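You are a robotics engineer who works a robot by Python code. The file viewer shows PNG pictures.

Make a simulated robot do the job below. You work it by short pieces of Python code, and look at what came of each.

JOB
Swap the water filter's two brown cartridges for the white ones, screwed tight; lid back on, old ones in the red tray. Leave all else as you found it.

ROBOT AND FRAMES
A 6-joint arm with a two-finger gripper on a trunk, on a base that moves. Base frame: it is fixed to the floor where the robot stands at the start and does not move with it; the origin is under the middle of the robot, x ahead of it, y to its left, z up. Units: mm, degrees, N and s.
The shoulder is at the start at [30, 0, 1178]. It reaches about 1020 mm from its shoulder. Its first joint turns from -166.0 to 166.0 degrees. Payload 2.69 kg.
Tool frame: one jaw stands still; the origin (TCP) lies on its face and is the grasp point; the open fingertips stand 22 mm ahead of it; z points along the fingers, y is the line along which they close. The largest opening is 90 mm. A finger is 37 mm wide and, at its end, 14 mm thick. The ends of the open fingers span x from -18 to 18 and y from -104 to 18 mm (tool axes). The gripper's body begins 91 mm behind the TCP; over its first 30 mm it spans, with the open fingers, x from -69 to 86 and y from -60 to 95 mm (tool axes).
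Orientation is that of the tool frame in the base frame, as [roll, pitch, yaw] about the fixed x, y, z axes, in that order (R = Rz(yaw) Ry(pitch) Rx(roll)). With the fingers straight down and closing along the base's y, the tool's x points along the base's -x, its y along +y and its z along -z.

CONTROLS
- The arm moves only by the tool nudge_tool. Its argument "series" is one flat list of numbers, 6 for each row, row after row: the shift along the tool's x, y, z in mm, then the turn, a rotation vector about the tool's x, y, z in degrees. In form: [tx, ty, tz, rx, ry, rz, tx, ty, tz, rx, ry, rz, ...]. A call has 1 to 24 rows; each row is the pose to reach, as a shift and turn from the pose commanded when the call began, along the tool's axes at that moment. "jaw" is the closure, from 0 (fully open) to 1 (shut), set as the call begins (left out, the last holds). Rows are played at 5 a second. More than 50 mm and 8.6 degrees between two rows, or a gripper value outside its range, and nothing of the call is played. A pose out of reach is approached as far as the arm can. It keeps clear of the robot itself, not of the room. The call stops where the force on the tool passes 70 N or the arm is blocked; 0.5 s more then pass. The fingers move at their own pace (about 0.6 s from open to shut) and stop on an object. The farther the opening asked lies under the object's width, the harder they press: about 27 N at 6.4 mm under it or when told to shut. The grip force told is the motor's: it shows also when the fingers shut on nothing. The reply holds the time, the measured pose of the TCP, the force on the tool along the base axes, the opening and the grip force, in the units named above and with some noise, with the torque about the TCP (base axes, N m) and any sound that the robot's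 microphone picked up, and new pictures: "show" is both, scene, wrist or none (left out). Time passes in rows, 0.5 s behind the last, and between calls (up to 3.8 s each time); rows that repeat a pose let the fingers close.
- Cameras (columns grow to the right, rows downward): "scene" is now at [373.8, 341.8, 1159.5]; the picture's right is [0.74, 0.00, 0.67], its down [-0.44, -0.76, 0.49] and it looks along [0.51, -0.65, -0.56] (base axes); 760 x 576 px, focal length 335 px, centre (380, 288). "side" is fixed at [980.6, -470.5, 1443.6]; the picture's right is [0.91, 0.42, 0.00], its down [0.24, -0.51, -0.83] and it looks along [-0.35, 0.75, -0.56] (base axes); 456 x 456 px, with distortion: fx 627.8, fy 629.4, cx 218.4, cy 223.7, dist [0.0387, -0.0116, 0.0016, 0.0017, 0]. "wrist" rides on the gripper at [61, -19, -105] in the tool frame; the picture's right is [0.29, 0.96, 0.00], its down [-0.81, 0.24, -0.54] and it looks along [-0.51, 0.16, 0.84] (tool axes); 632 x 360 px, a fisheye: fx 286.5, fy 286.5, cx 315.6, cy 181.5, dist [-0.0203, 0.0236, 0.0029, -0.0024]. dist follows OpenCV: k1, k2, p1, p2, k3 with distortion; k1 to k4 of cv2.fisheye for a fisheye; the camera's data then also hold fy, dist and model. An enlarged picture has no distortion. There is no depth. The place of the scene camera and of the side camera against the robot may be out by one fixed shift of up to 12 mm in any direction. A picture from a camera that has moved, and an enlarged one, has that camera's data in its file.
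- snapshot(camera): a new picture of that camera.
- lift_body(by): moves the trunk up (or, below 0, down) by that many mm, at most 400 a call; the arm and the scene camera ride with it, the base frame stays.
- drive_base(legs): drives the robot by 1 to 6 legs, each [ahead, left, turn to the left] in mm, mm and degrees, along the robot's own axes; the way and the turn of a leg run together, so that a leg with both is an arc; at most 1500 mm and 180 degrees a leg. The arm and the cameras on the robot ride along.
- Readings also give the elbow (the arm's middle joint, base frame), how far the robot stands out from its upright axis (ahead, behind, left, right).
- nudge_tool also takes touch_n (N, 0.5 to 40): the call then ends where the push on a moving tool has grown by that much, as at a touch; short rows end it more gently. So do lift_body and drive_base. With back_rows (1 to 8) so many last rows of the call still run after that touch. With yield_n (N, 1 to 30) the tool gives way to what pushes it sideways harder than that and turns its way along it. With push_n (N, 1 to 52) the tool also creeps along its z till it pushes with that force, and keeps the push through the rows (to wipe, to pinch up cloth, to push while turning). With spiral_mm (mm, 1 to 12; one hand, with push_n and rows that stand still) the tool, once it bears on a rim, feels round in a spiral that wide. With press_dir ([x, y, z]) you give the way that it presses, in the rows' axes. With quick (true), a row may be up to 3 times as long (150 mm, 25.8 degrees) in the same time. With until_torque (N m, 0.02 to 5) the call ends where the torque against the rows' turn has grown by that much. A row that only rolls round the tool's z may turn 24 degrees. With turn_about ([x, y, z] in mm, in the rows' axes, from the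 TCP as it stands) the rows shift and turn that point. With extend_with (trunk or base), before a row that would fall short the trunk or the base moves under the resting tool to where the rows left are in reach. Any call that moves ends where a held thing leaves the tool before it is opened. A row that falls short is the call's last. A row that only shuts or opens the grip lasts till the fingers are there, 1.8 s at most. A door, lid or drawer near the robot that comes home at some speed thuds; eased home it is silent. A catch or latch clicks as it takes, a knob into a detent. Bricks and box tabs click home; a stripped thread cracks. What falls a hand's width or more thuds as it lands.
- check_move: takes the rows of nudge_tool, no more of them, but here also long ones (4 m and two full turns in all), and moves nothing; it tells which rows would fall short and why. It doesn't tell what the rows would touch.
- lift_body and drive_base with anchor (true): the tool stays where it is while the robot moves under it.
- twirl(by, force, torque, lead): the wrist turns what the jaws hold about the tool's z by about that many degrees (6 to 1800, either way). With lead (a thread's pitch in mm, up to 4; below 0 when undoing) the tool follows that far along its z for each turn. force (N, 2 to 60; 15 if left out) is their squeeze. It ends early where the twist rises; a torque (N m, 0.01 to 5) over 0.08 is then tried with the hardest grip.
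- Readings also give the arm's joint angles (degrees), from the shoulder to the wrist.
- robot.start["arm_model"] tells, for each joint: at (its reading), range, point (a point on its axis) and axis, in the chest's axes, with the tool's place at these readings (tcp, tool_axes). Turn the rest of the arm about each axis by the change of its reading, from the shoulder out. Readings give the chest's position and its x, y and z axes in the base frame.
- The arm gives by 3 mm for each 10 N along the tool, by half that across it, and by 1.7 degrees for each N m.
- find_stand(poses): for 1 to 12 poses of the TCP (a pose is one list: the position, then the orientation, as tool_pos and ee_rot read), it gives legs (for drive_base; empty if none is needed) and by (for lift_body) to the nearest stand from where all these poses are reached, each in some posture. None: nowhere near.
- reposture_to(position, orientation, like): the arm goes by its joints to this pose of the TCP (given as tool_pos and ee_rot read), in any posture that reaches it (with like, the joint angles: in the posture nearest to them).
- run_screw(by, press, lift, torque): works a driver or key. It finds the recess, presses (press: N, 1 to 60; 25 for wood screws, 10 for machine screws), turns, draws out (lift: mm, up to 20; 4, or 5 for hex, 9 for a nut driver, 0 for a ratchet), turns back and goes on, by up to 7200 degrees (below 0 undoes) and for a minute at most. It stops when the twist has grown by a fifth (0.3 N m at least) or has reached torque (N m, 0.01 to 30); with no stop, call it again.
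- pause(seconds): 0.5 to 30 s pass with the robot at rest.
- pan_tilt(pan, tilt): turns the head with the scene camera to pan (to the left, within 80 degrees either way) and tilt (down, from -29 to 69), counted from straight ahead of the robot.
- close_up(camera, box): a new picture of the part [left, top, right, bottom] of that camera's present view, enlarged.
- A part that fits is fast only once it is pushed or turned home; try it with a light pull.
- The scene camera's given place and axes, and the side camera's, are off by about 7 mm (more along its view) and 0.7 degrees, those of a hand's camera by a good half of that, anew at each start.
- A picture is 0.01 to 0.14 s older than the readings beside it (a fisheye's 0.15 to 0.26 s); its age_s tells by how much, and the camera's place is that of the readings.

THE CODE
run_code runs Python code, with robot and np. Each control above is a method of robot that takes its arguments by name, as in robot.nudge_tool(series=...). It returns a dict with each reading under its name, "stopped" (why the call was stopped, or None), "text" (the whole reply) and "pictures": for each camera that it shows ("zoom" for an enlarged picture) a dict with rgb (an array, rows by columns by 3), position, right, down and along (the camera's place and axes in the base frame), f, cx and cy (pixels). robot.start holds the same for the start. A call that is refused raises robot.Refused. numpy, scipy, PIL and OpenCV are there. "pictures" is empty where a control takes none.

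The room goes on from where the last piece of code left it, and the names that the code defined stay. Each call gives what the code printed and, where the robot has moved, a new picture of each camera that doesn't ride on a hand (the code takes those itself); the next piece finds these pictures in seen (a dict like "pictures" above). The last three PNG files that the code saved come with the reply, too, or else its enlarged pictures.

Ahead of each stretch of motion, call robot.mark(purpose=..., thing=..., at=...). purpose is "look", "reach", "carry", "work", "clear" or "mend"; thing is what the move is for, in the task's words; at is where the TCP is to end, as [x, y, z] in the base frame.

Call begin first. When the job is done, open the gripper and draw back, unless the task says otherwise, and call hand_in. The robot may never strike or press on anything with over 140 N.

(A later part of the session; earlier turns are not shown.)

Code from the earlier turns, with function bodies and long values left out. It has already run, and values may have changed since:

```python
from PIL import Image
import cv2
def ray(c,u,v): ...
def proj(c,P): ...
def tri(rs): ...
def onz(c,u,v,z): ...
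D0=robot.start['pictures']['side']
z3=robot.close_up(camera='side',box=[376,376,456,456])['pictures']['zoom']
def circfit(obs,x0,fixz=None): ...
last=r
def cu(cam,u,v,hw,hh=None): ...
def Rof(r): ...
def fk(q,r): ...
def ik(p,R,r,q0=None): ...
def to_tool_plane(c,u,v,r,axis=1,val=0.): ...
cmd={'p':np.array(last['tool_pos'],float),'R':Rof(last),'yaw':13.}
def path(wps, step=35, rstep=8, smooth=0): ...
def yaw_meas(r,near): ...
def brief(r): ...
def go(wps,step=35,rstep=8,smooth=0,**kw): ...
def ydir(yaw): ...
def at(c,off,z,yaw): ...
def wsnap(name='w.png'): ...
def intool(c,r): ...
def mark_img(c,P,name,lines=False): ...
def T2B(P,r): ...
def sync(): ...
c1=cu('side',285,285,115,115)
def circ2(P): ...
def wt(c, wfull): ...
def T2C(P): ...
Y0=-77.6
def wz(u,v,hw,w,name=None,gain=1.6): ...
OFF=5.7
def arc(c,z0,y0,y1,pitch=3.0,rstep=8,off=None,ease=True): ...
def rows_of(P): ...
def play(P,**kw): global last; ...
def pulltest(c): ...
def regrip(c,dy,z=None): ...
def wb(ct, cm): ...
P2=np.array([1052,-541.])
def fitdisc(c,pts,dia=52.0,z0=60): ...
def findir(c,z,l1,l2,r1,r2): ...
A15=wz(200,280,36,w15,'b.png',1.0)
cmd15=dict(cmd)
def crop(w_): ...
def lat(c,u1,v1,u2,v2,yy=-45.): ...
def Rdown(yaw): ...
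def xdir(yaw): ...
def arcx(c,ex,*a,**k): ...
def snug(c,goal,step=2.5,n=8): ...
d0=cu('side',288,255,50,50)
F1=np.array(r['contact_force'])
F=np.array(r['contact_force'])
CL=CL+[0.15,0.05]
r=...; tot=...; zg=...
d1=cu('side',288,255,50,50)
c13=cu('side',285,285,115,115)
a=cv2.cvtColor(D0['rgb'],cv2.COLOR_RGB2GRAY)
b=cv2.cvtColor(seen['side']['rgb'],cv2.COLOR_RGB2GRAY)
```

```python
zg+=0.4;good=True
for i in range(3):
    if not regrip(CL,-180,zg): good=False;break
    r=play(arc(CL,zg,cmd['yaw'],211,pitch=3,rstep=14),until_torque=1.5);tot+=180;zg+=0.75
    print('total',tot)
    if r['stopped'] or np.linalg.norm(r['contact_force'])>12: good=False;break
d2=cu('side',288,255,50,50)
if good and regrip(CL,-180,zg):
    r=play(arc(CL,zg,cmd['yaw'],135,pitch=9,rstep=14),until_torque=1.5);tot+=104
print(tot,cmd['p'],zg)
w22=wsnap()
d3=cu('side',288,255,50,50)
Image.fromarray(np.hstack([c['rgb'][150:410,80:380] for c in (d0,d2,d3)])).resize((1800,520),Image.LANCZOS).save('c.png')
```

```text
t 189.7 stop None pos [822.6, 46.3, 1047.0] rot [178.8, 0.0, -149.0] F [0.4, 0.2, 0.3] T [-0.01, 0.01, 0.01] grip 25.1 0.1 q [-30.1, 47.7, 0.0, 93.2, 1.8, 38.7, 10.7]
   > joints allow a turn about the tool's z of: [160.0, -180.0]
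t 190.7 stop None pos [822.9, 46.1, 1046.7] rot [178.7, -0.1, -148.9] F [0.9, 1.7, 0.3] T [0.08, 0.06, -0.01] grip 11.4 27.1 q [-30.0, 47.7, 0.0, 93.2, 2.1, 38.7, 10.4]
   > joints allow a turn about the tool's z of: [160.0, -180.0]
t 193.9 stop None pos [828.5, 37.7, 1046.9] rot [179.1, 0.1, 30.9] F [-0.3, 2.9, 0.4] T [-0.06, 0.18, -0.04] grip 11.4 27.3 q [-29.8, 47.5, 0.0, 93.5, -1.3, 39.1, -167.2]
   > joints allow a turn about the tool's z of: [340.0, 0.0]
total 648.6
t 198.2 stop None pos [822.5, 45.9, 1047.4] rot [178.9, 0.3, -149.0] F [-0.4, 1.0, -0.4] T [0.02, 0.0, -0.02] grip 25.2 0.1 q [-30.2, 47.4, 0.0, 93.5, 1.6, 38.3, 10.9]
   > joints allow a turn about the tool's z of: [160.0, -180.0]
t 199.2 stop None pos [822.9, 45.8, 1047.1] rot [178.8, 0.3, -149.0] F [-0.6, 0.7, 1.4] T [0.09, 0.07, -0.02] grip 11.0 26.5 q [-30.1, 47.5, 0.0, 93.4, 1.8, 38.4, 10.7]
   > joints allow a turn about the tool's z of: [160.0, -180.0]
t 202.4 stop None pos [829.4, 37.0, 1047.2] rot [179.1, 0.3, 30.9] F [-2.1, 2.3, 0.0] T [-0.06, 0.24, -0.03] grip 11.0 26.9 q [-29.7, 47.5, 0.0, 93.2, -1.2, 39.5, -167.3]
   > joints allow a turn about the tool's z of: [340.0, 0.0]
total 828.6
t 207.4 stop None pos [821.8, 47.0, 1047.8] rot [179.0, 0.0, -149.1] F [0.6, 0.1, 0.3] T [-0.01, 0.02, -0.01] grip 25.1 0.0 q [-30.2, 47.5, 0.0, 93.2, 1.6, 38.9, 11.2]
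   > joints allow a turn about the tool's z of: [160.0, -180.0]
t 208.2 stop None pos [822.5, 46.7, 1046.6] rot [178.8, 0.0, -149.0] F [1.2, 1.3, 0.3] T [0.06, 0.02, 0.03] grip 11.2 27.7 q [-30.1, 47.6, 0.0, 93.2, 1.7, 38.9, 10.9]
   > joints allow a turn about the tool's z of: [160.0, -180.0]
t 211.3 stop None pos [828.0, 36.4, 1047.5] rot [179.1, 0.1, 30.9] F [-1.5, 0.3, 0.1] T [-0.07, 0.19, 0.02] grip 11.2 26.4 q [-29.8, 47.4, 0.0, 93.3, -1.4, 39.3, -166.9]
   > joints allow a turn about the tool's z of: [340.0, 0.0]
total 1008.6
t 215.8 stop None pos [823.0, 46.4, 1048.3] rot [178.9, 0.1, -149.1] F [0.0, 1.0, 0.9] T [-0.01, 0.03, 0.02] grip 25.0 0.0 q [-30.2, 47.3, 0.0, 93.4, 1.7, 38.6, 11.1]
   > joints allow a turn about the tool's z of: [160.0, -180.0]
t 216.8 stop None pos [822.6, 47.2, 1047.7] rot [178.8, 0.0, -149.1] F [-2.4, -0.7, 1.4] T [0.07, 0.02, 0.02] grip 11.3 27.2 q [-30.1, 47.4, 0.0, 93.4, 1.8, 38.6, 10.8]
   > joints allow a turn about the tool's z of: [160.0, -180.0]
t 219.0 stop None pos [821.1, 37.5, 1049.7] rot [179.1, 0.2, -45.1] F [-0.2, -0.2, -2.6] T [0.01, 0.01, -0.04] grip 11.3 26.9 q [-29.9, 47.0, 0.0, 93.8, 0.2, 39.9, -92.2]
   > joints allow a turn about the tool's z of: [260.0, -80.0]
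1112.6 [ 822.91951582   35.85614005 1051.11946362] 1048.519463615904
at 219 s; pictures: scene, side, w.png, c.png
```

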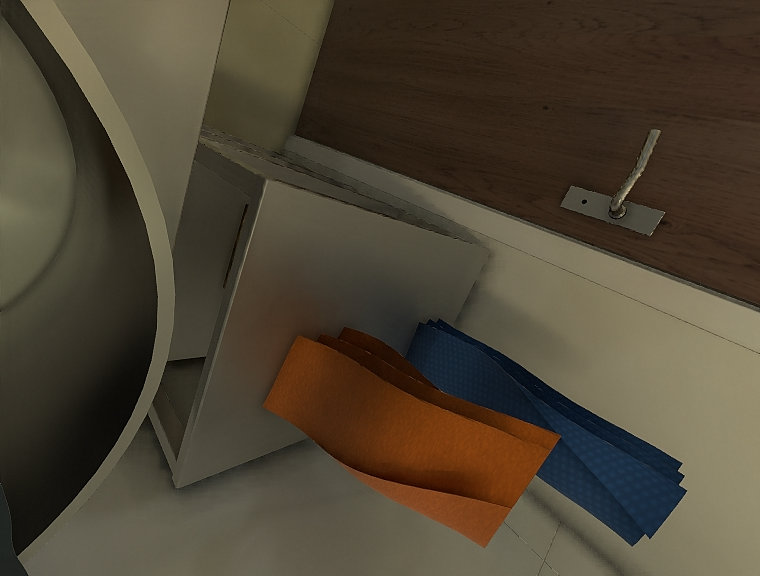

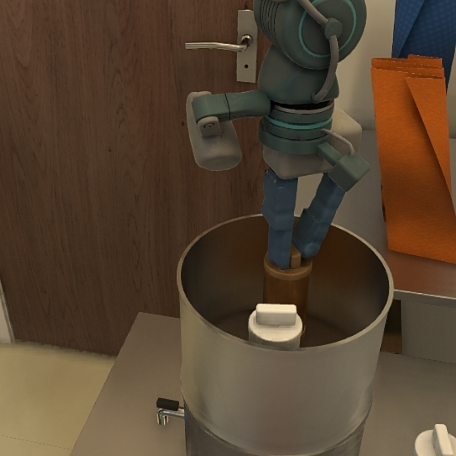

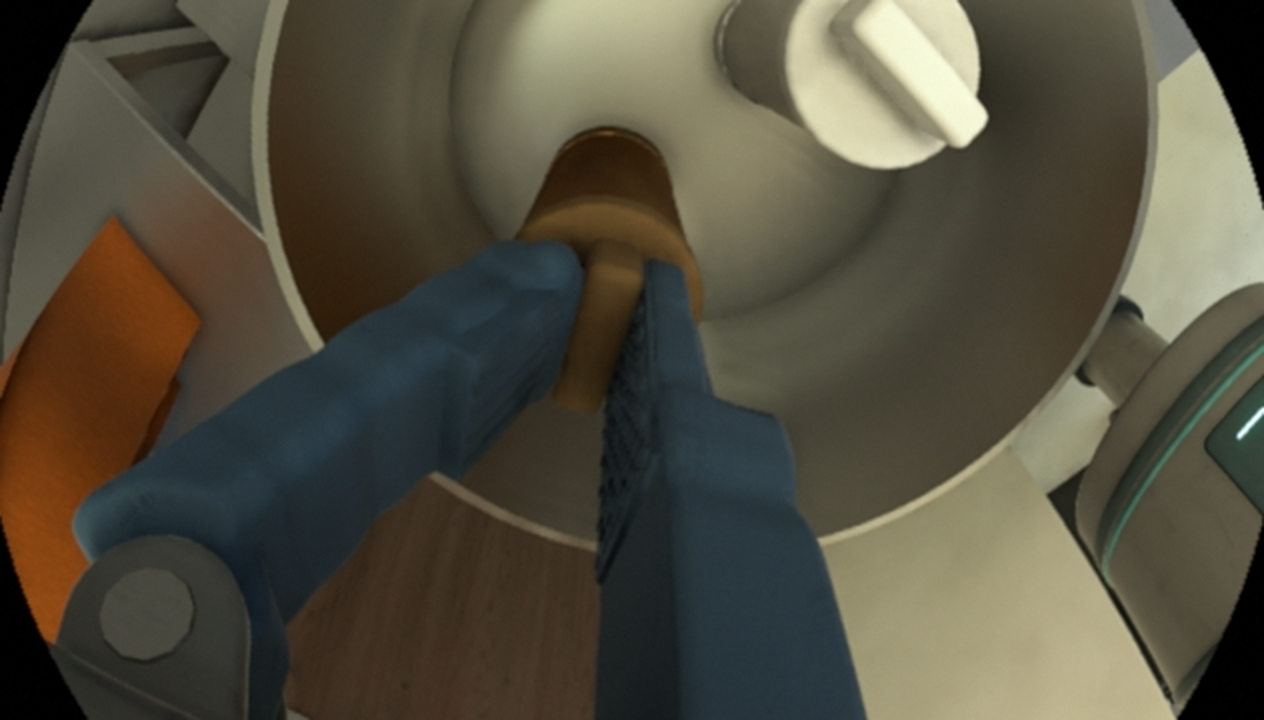

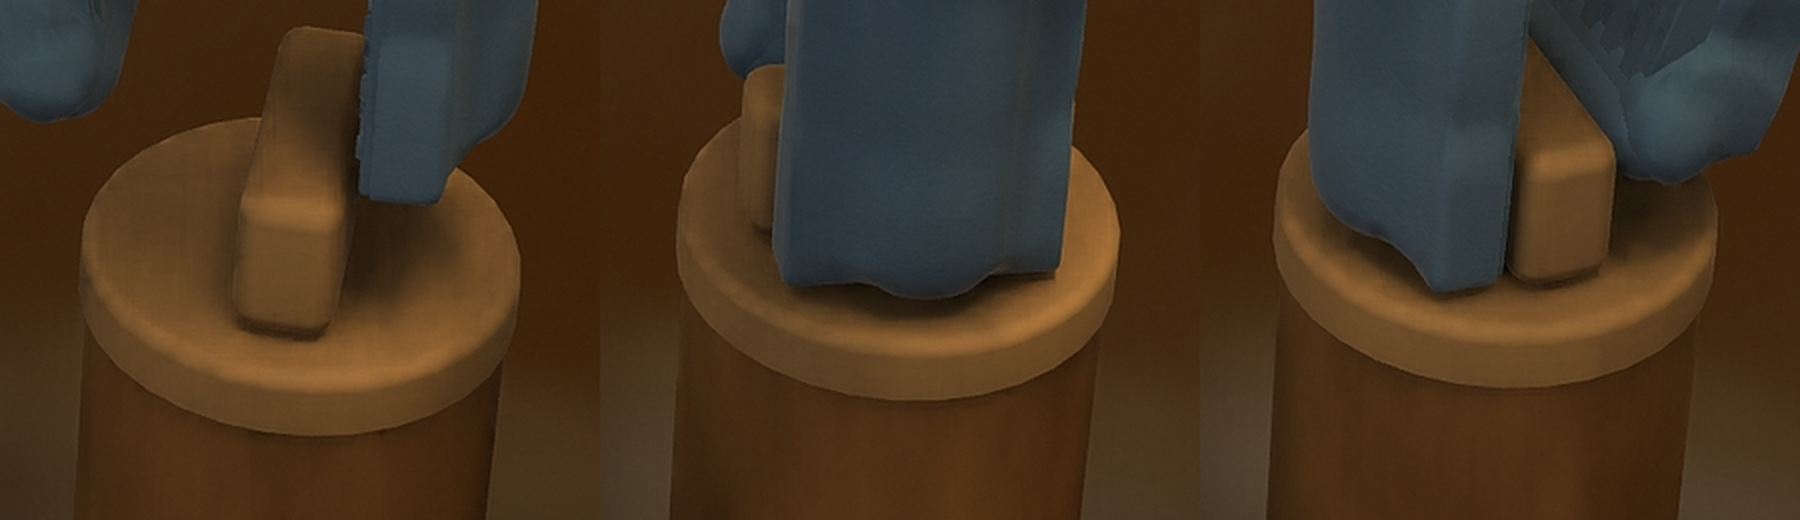

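```python
robot.mark(purpose='carry',thing="brown cartridge",at=list(at(P2,OFF,900,30)[:3]))
free=pulltest(CL)
if free:
    go([at(CL,OFF,1225,135),at([900,-220],OFF,1215,90),at(P2+[-10,30],OFF,1080,35),at(P2,OFF,1030,30),at(P2,OFF,915,30)],step=42,rstep=8.2,smooth=18)
    if not last['stopped']: r=go([at(P2,OFF,893,30)],step=3,touch_n=2.5)
w23=wsnap()
ca=wb(A15,cmd15);Q=np.array([onz(ca,*p,893) for p in [(245,325),(328,335),(238,477),(319,487)]]);d=(Q[2]+Q[3]-Q[0]-Q[1]);print('A',Q.mean(0),np.degrees(np.arctan2(d[1],d[0])))
print(circ2([onz(ca,*p,875) for p in [(155,265),(180,320),(238,370),(360,398),(420,394),(480,360)]]))
print(onz(z3,385,358,899))
```

```text
t 220.8 stop None pos [821.4, 37.8, 1065.6] rot [179.1, 0.2, -45.3] F [-1.1, 0.9, -1.8] T [-0.01, -0.01, -0.02] grip 11.3 27.2 q [-29.9, 45.4, 0.0, 93.9, 0.2, 41.5, -91.9]
   > joints allow a turn about the tool's z of: [260.0, -80.0]
t 226.8 stop None pos [1046.7, -534.3, 911.8] rot [178.9, 0.0, -150.0] F [0.5, 0.6, -1.3] T [-0.02, 0.0, 0.01] grip 11.3 27.3 q [27.7, 70.8, 0.0, 67.0, 1.3, 42.6, -45.6]
   > joints allow a turn about the tool's z of: [210.0, -120.0]
t 228.8 stop stopped in row 7: the force on the tool changed by as much as was asked; the commanded pose now lies on the row's line, as far along as the tool got pos [1046.8, -535.0, 898.0] rot [178.9, 0.1, -150.0] F [-0.4, 1.0, -1.4] T [0.03, 0.0, 0.0] grip 11.3 26.7 q [27.7, 72.4, 0.0, 65.8, 1.3, 42.2, -45.7]
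   > joints allow a turn about the tool's z of: [210.0, -120.0]
   > stopped in row 7: the force on the tool changed by as much as was asked; the commanded pose now lies on the row's line, as far along as the tool got
   cmd [1049.2 -536.1  901.2   30. ]
A [1020.03782212   -4.0288018   893.        ] 111.31857522067529
(array([1020.50070093,   -4.4360117 ]), np.float64(25.443029019224234), np.float64(0.33217887426649384))
[1015.61761694   -2.46277826  899.        ]
at 229 s; pictures: scene, side, w.png
```

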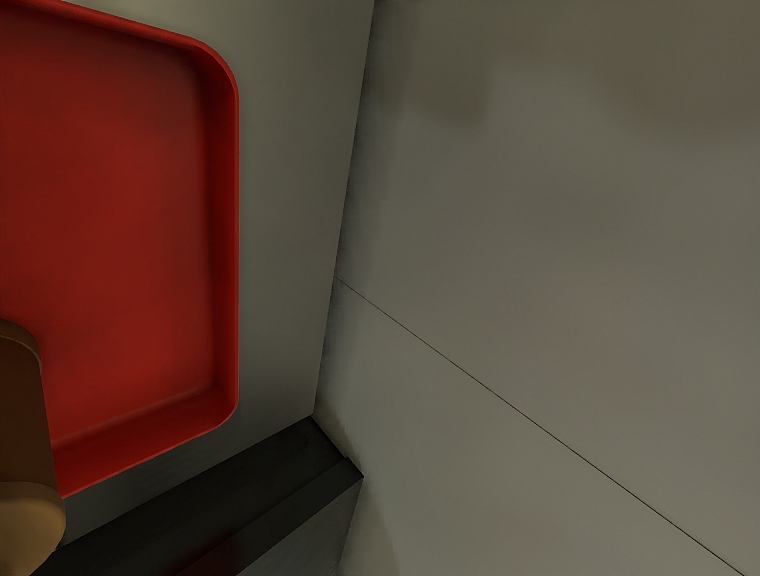

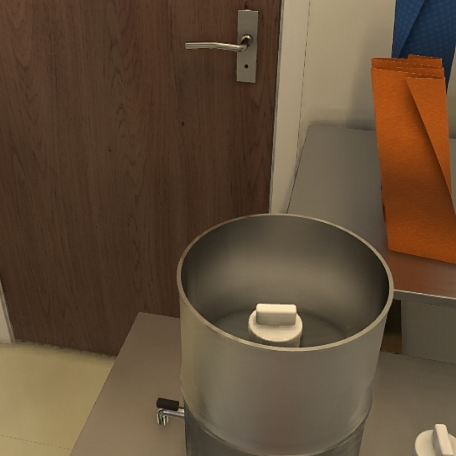

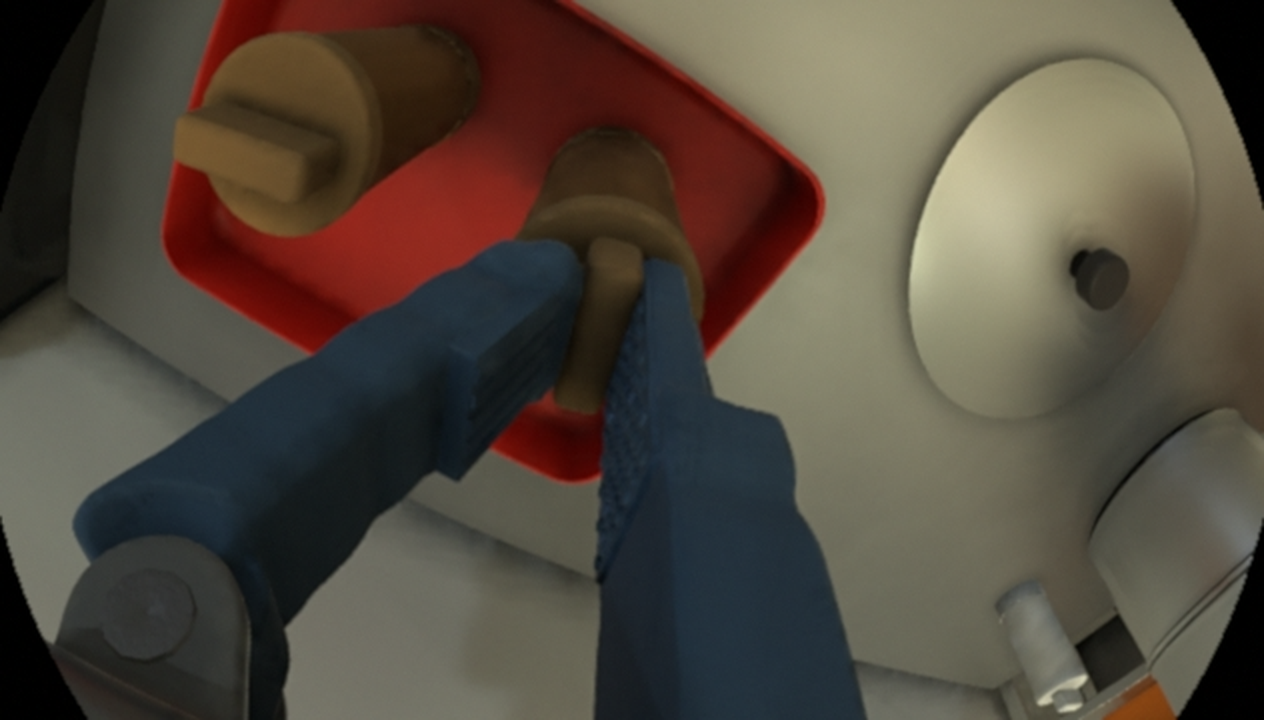

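```python
z=cmd['p'][2]-0.4;y=30
robot.mark(purpose='clear',thing="brown cartridge",at=list(at(P2,9,950,y)[:3]))
play([at(P2,OFF,z,y),at(P2,OFF+.5,z,y),at(P2,8,z+1,y),at(P2,9,z+12,y),at(P2,9,z+32,y)],jaw=0.7)
CA=np.array([1022,-5.]);YA=-68.8
robot.mark(purpose='reach',thing="white cartridge",at=list(at(CA,OFF,896,YA)[:3]))
go([at(P2+[0,20],9,990,25),at(CA+[12,-90],9,1045,YA+5),at(CA,9,1040,YA),at(CA,9,990,YA)],step=42,rstep=8.2,smooth=22)
if not last['stopped']: go([at(CA,9,945,YA)],step=6,touch_n=3)
w24=wsnap()
```

```text
t 230.5 stop None pos [1045.3, -532.2, 929.4] rot [178.8, 0.0, -150.0] F [0.4, 0.2, -0.6] T [-0.02, 0.02, -0.01] grip 27.4 0.2 q [27.6, 68.6, 0.0, 68.6, 1.3, 43.3, -45.5]
   > joints allow a turn about the tool's z of: [210.0, -120.0]
t 234.5 stop None pos [1029.0, 0.6, 990.2] rot [178.8, 0.1, 111.1] F [0.1, -0.8, 0.1] T [-0.02, -0.01, 0.0] grip 27.4 0.0 q [-16.9, 70.3, 0.0, 53.5, -0.3, 54.7, 99.1]
   > joints allow a turn about the tool's z of: [70.0, -270.0]
t 237.6 stop None pos [1028.4, 0.9, 944.8] rot [178.8, 0.1, 111.1] F [0.2, -0.3, 0.2] T [0.04, -0.01, -0.01] grip 27.4 0.0 q [-16.8, 75.0, 0.0, 51.1, -0.2, 52.4, 99.0]
   > joints allow a turn about the tool's z of: [70.0, -270.0]
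at 238 s; pictures: scene, side, w.png
```

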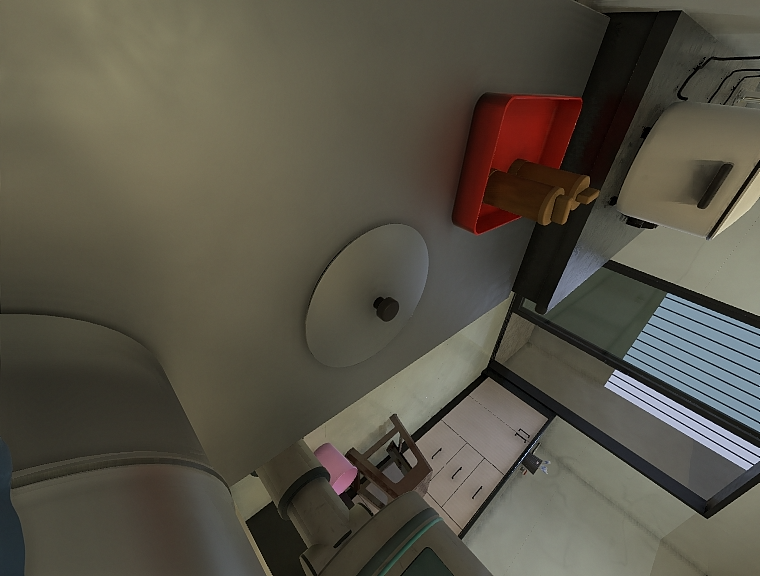

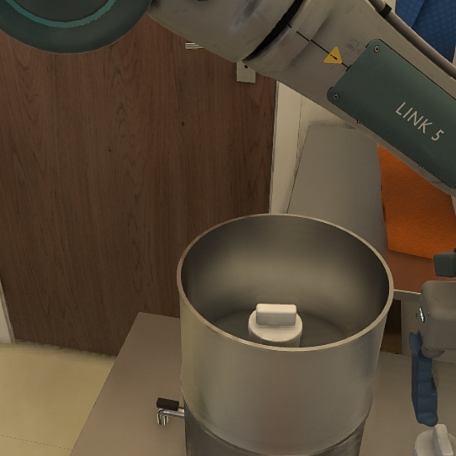

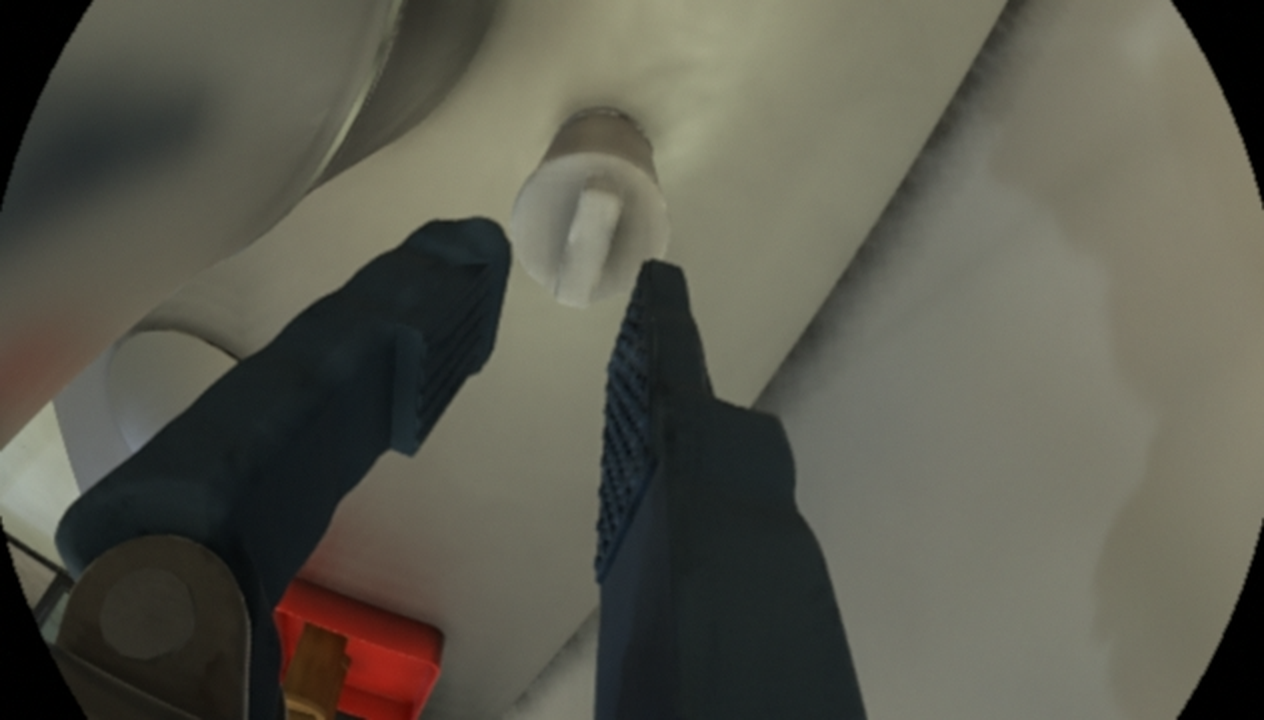

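```python
w24=robot.snapshot(camera='wrist')['pictures']['wrist']
f24=wz(303,115,53,w24,'a.png',1.0)
e0=cu('side',376,376,80,80);Image.fromarray(e0['rgb']).resize((912,912),Image.LANCZOS).save('c.png')
```

```text
at 238 s; pictures: a.png, c.png
```

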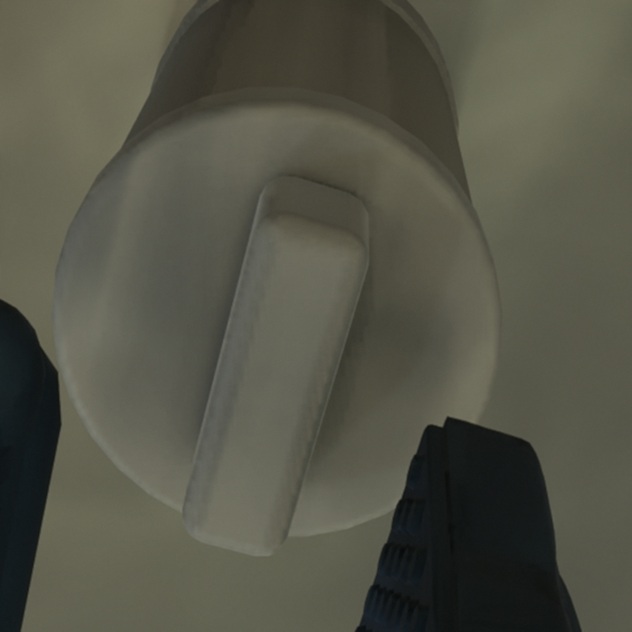

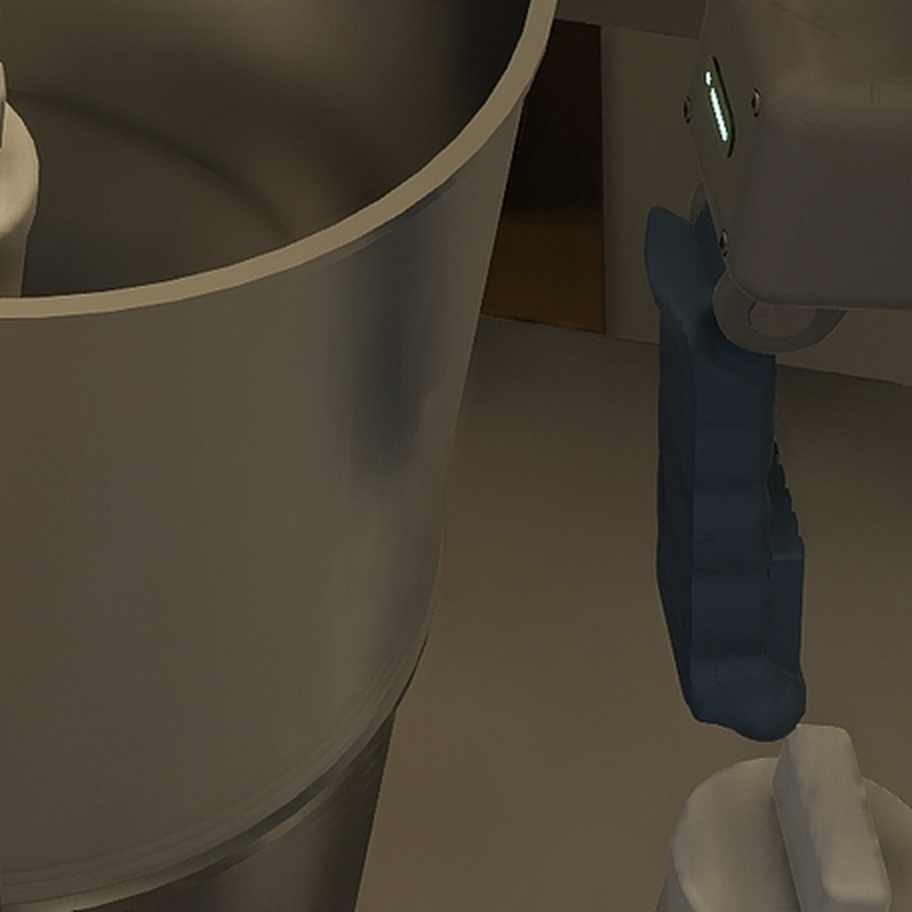

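```python
D,e=fitdisc(f24,[(54,310),(65,385),(105,458),(178,512),(300,536),(385,514),(482,415),(500,320),(480,228),(72,215)]);a=findir(f24,D[2]-17,(251,245),(183,510),(365,275),(288,532));print(D,e,a)
CA=T2C(D+[-1.0,0.3,0])[:2];YA2=YA-a;ZA=cmd['p'][2]-(D[2]-19.3);print(CA,YA2,ZA)
assert abs(a)<5 and 890<ZA<903
go([at(CA,8.2,ZA+25,YA2),at(CA,7.6,ZA+6,YA2)],step=14,smooth=3)
r=go([at(CA,7,ZA-3,YA2)],step=2,touch_n=2)
```

```text
[  1.65142861 -12.48748248  69.47715528] 0.18924258995360246 0.23056438492905007
[1019.92487544   -5.10617279] -69.03056438492905 894.8228447210658
t 239.0 stop None pos [1027.0, -1.3, 901.5] rot [178.8, 0.1, 111.1] F [0.2, 0.2, -0.5] T [0.01, -0.01, -0.02] grip 27.4 0.0 q [-16.8, 79.7, 0.0, 48.3, -0.2, 50.6, 99.0]
   > joints allow a turn about the tool's z of: [70.0, -270.0]
t 240.9 stop stopped in row 6: the force on the tool changed by as much as was asked; the commanded pose now lies on the row's line, as far along as the tool got pos [1025.6, -1.7, 893.2] rot [178.8, 0.1, 111.1] F [-0.3, 0.0, 0.0] T [0.02, 0.0, 0.03] grip 27.4 0.1 q [-16.8, 80.2, 0.0, 48.4, -0.2, 50.0, 99.0]
   > joints allow a turn about the tool's z of: [70.0, -270.0]
   > stopped in row 6: the force on the tool changed by as much as was asked; the commanded pose now lies on the row's line, as far along as the tool got
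   cmd [1026.5   -2.6  892.3  -69. ]
at 241 s; pictures: scene, side
```

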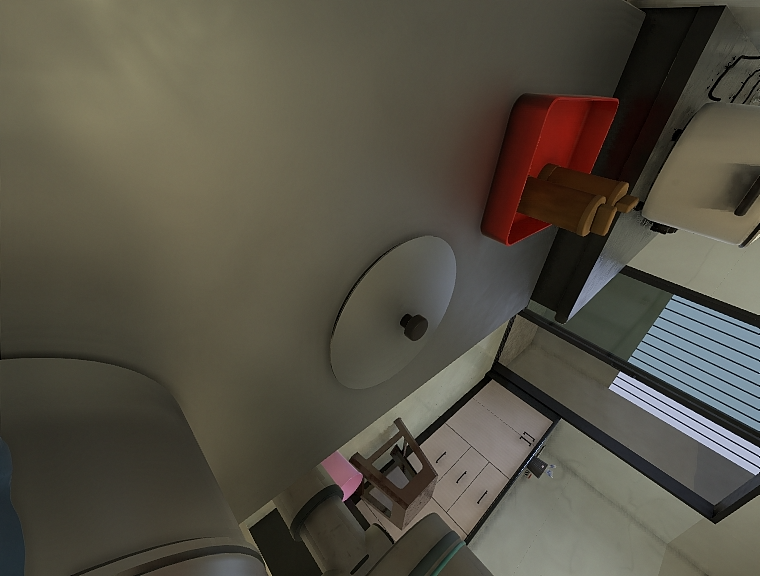

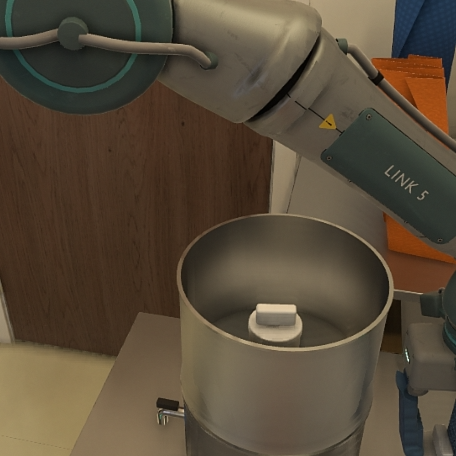

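```python
w25=robot.snapshot(camera='wrist')['pictures']['wrist']
f25=wz(300,155,60,w25,'a.png',1.2);b25=wz(305,85,40,w25,'b.png',1.2)
```

```text
at 241 s; pictures: a.png, b.png
```

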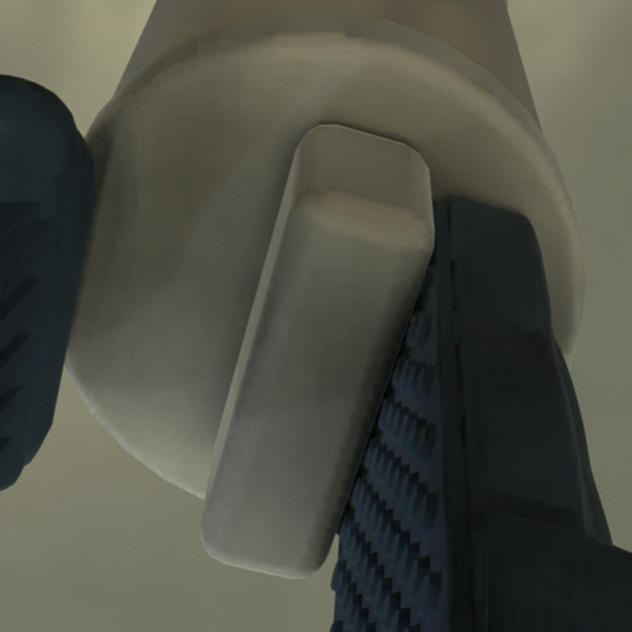

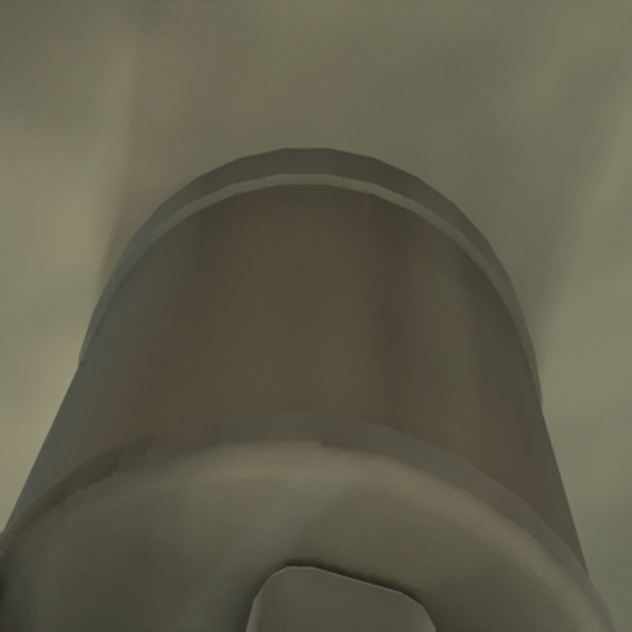

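```python
fe=onz(f25,372,132,19.3);print(fe,circ2([onz(f25,*p,19.3) for p in [(66,360),(95,415),(145,465),(200,497),(584,295),(573,352),(565,190),(90,130)]]))
assert abs(fe[0]-19.2)<3
CA=T2C([fe[0]-19.2,fe[1]+0.3,0])[:2];ZA=cmd['p'][2]+0.5
g=at(CA,OFF,ZA,YA2)
r=play([g]*3,jaw=1.0)
YS=75.
if 10<r['grip_width']<13:
    robot.mark(purpose='carry',thing="white cartridge",at=list(at(CL,OFF,1048,YS)[:3]))
    go([g+[0,0,125,0],at(CA,OFF,1225,0),at(CL+[10,-3],OFF,1222,YS-6),at(CL,OFF,1170,YS)],step=40,rstep=8.3,smooth=20)
w26=wsnap()
```

```text
[20.12613256 -6.82836786 19.3       ] (array([ 2.26494134, -7.39640303]), np.float64(25.995786200151173), np.float64(0.15416141036728875))
t 241.5 stop None pos [1024.3, -0.4, 892.7] rot [178.7, 0.1, 111.0] F [0.4, 0.7, 0.0] T [-0.01, -0.09, 0.01] grip 11.1 26.3 q [-17.0, 80.2, 0.0, 48.4, -0.4, 50.0, 99.3]
   > mean force: [0.56, 0.06, 0.36]
   > joints allow a turn about the tool's z of: [70.0, -270.0]
t 246.5 stop None pos [819.7, 43.0, 1170.9] rot [178.7, 0.1, -105.2] F [-0.3, -0.3, -2.1] T [-0.04, 0.01, 0.02] grip 11.1 26.9 q [-30.0, 36.4, 0.0, 91.7, 1.4, 52.3, -32.7]
   > joints allow a turn about the tool's z of: [200.0, -140.0]
at 246 s; pictures: scene, side, w.png
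```

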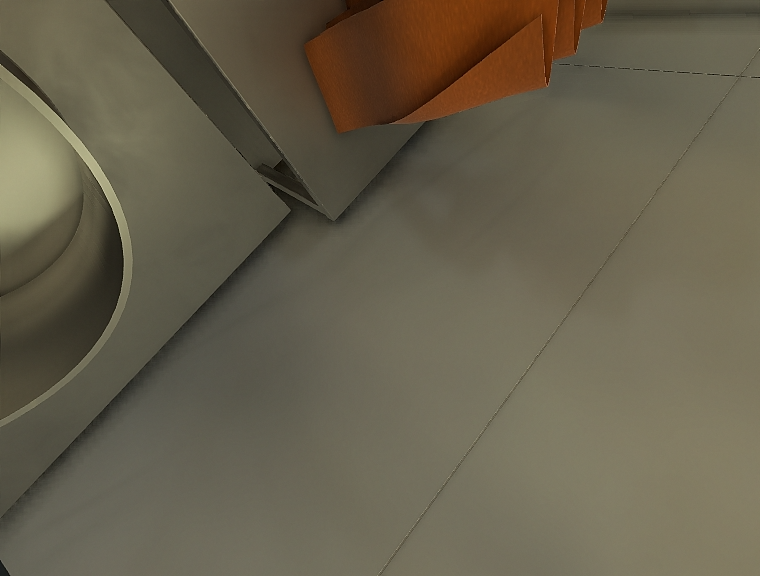

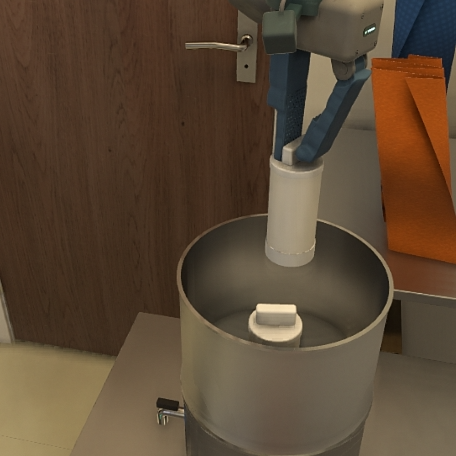

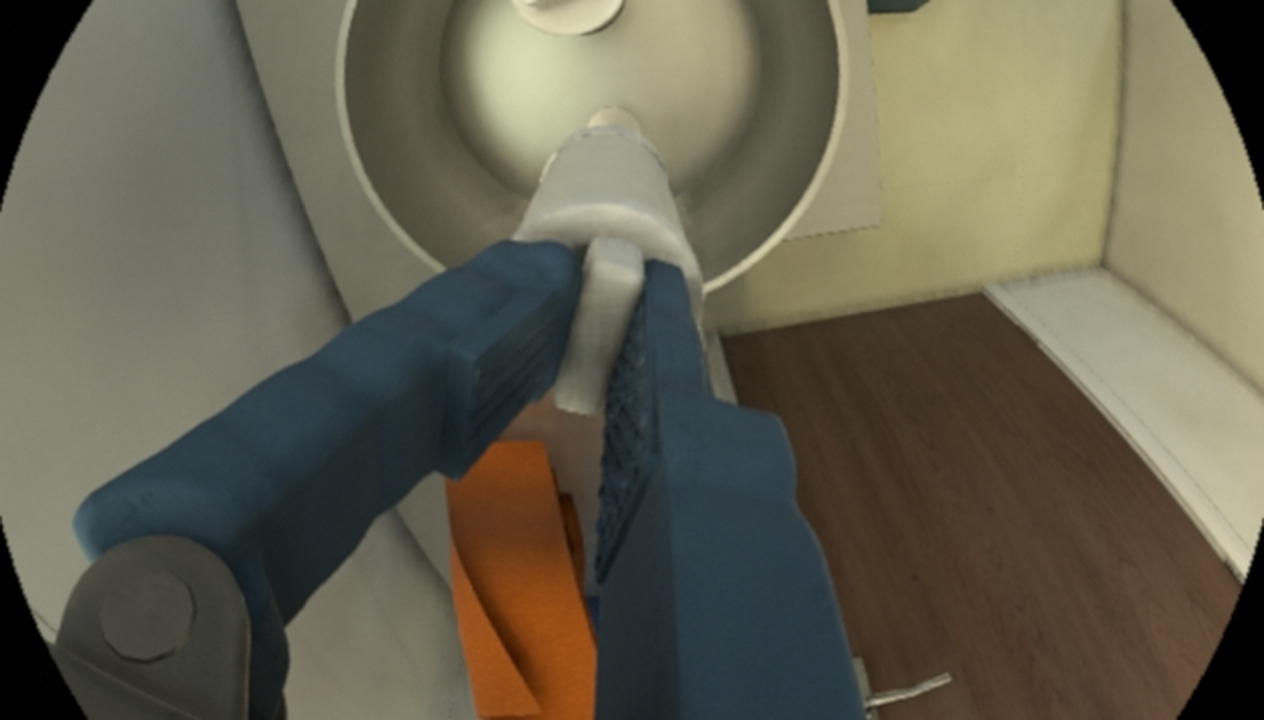

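```python
w26=robot.snapshot(camera='wrist')['pictures']['wrist'];r26=last
f26=wz(300,155,60,w26,'a.png',1.1);b26=wz(305,85,40,w26,'b.png',1.1)
s26=cu('side',292,220,85,85);Image.fromarray(s26['rgb']).resize((912,912),Image.LANCZOS).save('c.png')
```

```text
at 246 s; pictures: a.png, b.png, c.png
```

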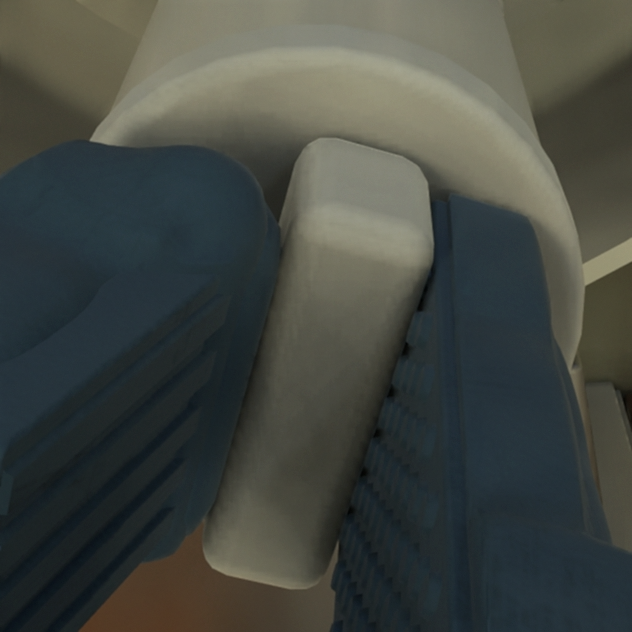

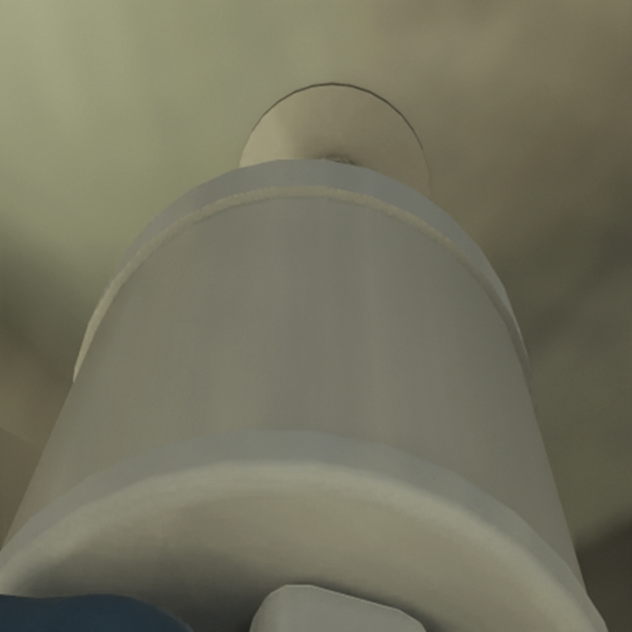

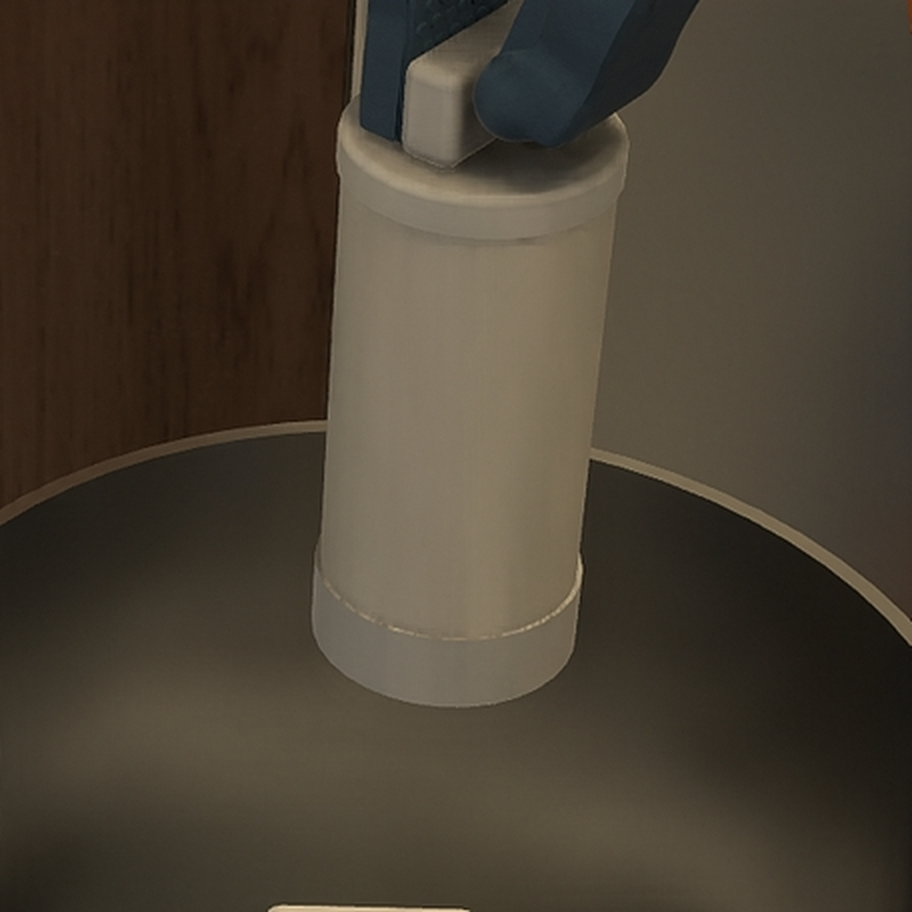

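```python
col26=[(73,378),(108,287),(195,212),(295,185),(395,204),(470,260),(513,330),(530,385)]
cc=circ2([onz(b26,*p,115) for p in col26]);print('collar',cc)
wp=[(240,165),(268,110),(333,83),(400,113),(427,160),(430,195)]
ww=circ2([onz(b26,*p,257) for p in wp]);print('washer',ww)
v=Rof(last).inv().apply([0,0,-130]);print('vertical',v,'fin',onz(f26,370,144,19.3))
print('washer at collar level',ww[0]-v[:2]-[0.5,0.3],'collar bottom',cc[0]+(cc[0]-[1.3,-6.2])*13/96)
print('seated top',lat(d2,238,528,680,540,45.),lat(d1,236,545,678,555,45.),'white top',lat(s26,337,143,628,153,45.),'bottom',lat(s26,312,612,577,626,45.))
```

```text
collar (array([ 1.27677219, -9.41356193]), np.float64(25.922414456499563), np.float64(0.14989848088777127))
washer (array([  3.29514946, -10.30881365]), np.float64(16.650198939783763), np.float64(0.04250353686889415))
vertical [  0.22689269  -2.94934887 129.96634126] fin [18.98438983 -6.66953297 19.3       ]
washer at collar level [ 2.56825678 -7.65946478] collar bottom [ 1.27362675 -9.84873177]
seated top [ 823.7   45.  1027.1] [ 823.6   45.  1024.7] white top [ 824.2   45.  1150.2] bottom [ 824.1   45.  1044.9]
at 246 s; pictures: none, as the robot has not moved
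```

```python
CL0=CL.copy()
CL=CL0+Rdown(YS).apply([0.5,0.6,0])[:2]
TILT=-1.3
go([at(CL,OFF,1140,YS),at(CL,OFF,1062,YS)],step=25)
r=go([at(CL,OFF,1042,YS)],step=1.6,touch_n=2.5)
w27=wsnap()
d4=cu('side',288,255,50,50)
Image.fromarray(np.hstack([c['rgb'][150:410,80:380] for c in (d0,d2,d4)])).resize((1800,520),Image.LANCZOS).save('c.png')
```

```text
t 248.1 stop None pos [818.1, 41.3, 1063.6] rot [178.6, 0.2, -105.3] F [-0.3, -0.5, -1.8] T [0.01, 0.0, -0.01] grip 11.1 26.5 q [-30.0, 45.7, 0.0, 93.9, 1.8, 40.7, -33.0]
   > joints allow a turn about the tool's z of: [200.0, -140.0]
t 251.2 stop stopped in row 13: the force on the tool changed by as much as was asked; the commanded pose now lies on the row's line, as far along as the tool got pos [820.4, 42.7, 1047.8] rot [178.6, 0.1, -105.3] F [-0.5, 3.5, -3.2] T [-0.06, 0.01, 0.02] grip 11.1 27.5 q [-30.0, 47.3, 0.0, 93.6, 1.8, 39.5, -33.1]
   > joints allow a turn about the tool's z of: [200.0, -140.0]
   > stopped in row 13: the force on the tool changed by as much as was asked; the commanded pose now lies on the row's line, as far along as the tool got
   cmd [ 820.7   41.  1046.6   75. ]
at 251 s; pictures: scene, side, w.png, c.png
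```

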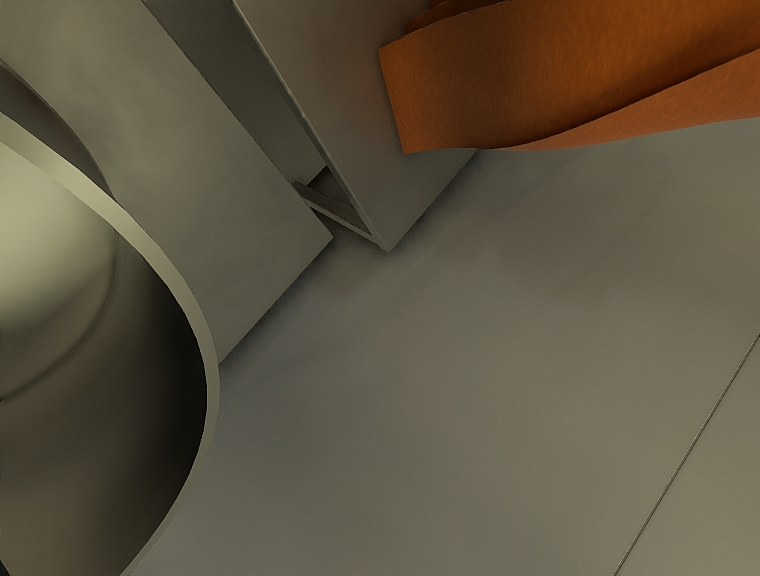

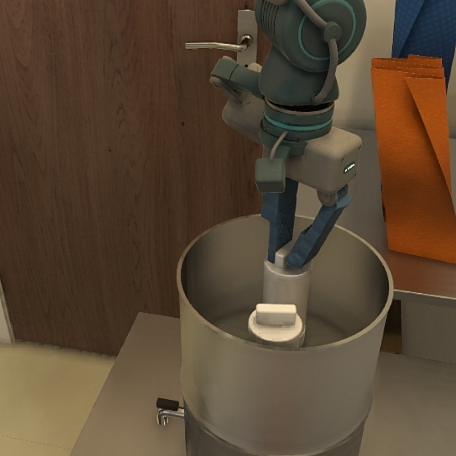

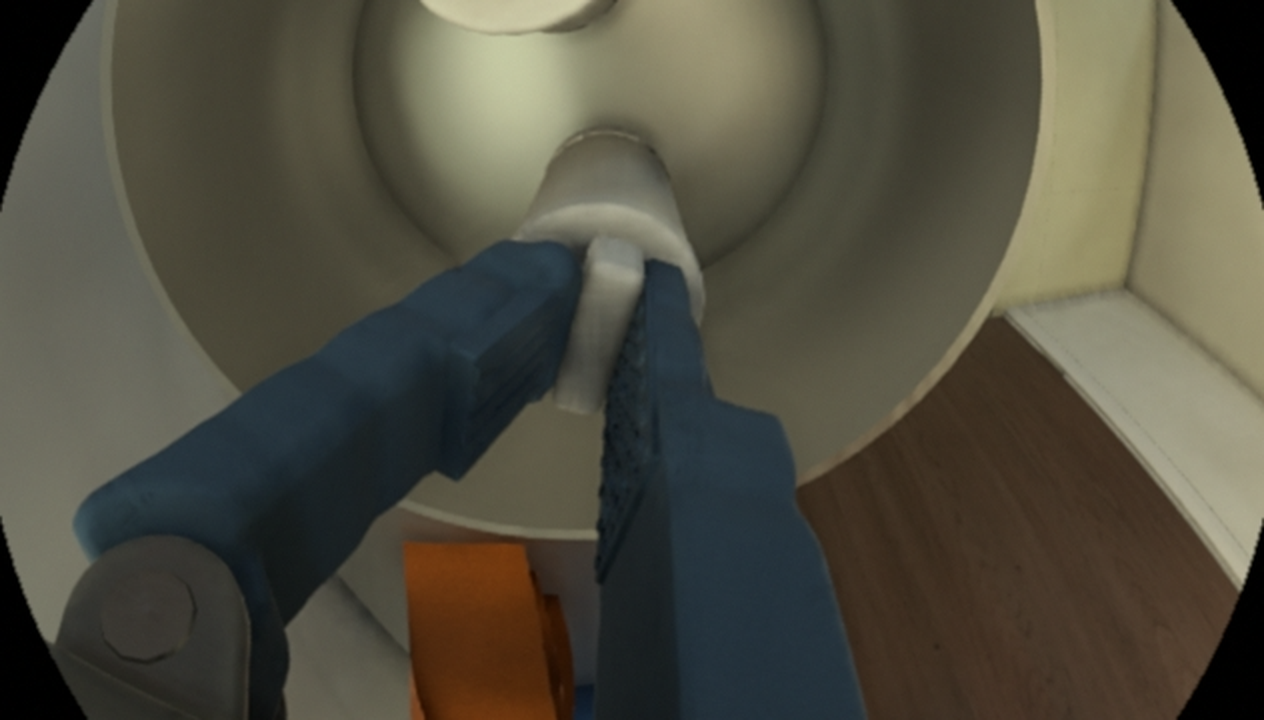

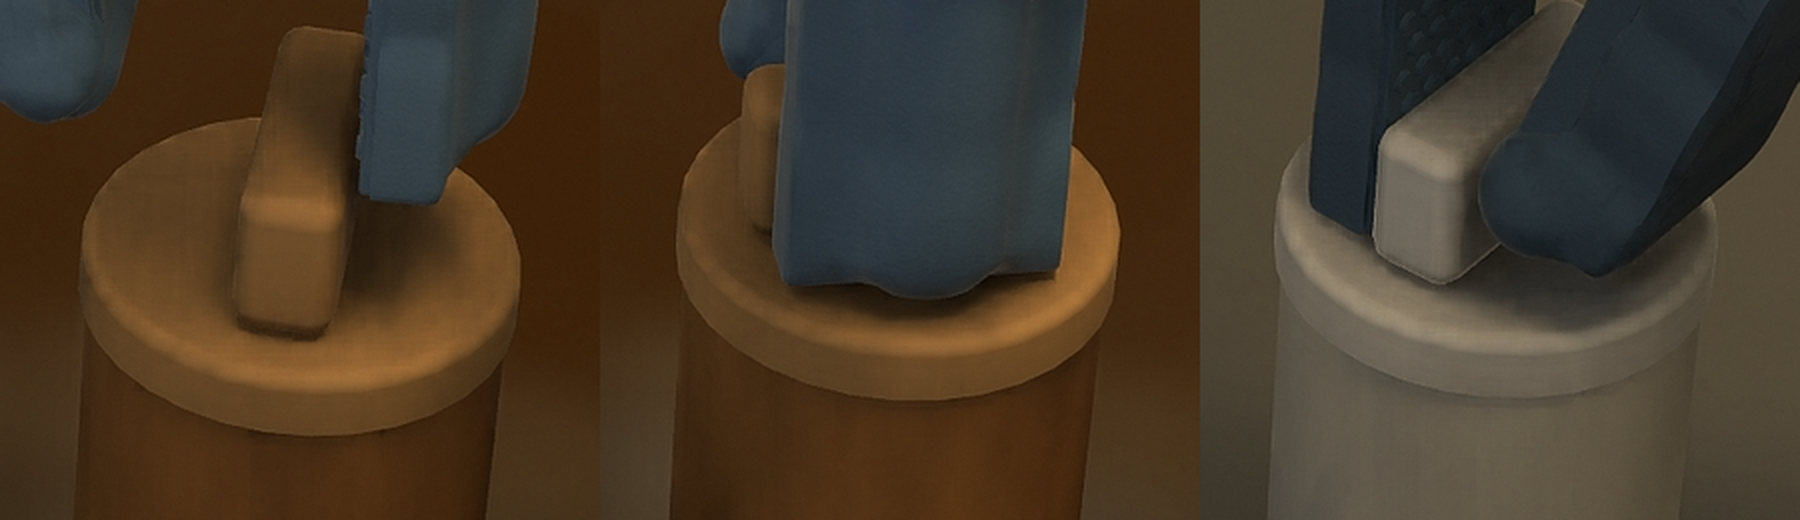

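```python
CL=CL+[-0.05,0.5]
robot.mark(purpose='work',thing="white cartridge",at=list(at(CL,OFF,1042,-105)[:3]))
z=cmd['p'][2]-1.5
r=play(arc(CL,z,YS,-124,pitch=1.5,rstep=8.4,ease=False),until_torque=0.4)
d5=cu('side',288,255,50,50)
Image.fromarray(np.hstack([c['rgb'][150:410,80:380] for c in (d0,d4,d5)])).resize((1800,520),Image.LANCZOS).save('c.png')
print(cmd['p'],CL)
```

```text
t 256.4 stop None pos [830.1, 37.3, 1046.5] rot [179.0, 0.0, 56.0] F [-0.1, 0.9, 1.8] T [0.12, -0.03, 0.02] grip 11.1 26.7 q [-29.9, 47.6, 0.0, 93.2, -1.7, 38.7, 168.3]
   > joints allow a turn about the tool's z of: [0.0, -340.0]
[ 830.91666189   36.87155401 1044.2929504 ] [826.19114773  40.05895356]
at 256 s; pictures: scene, side, c.png
```

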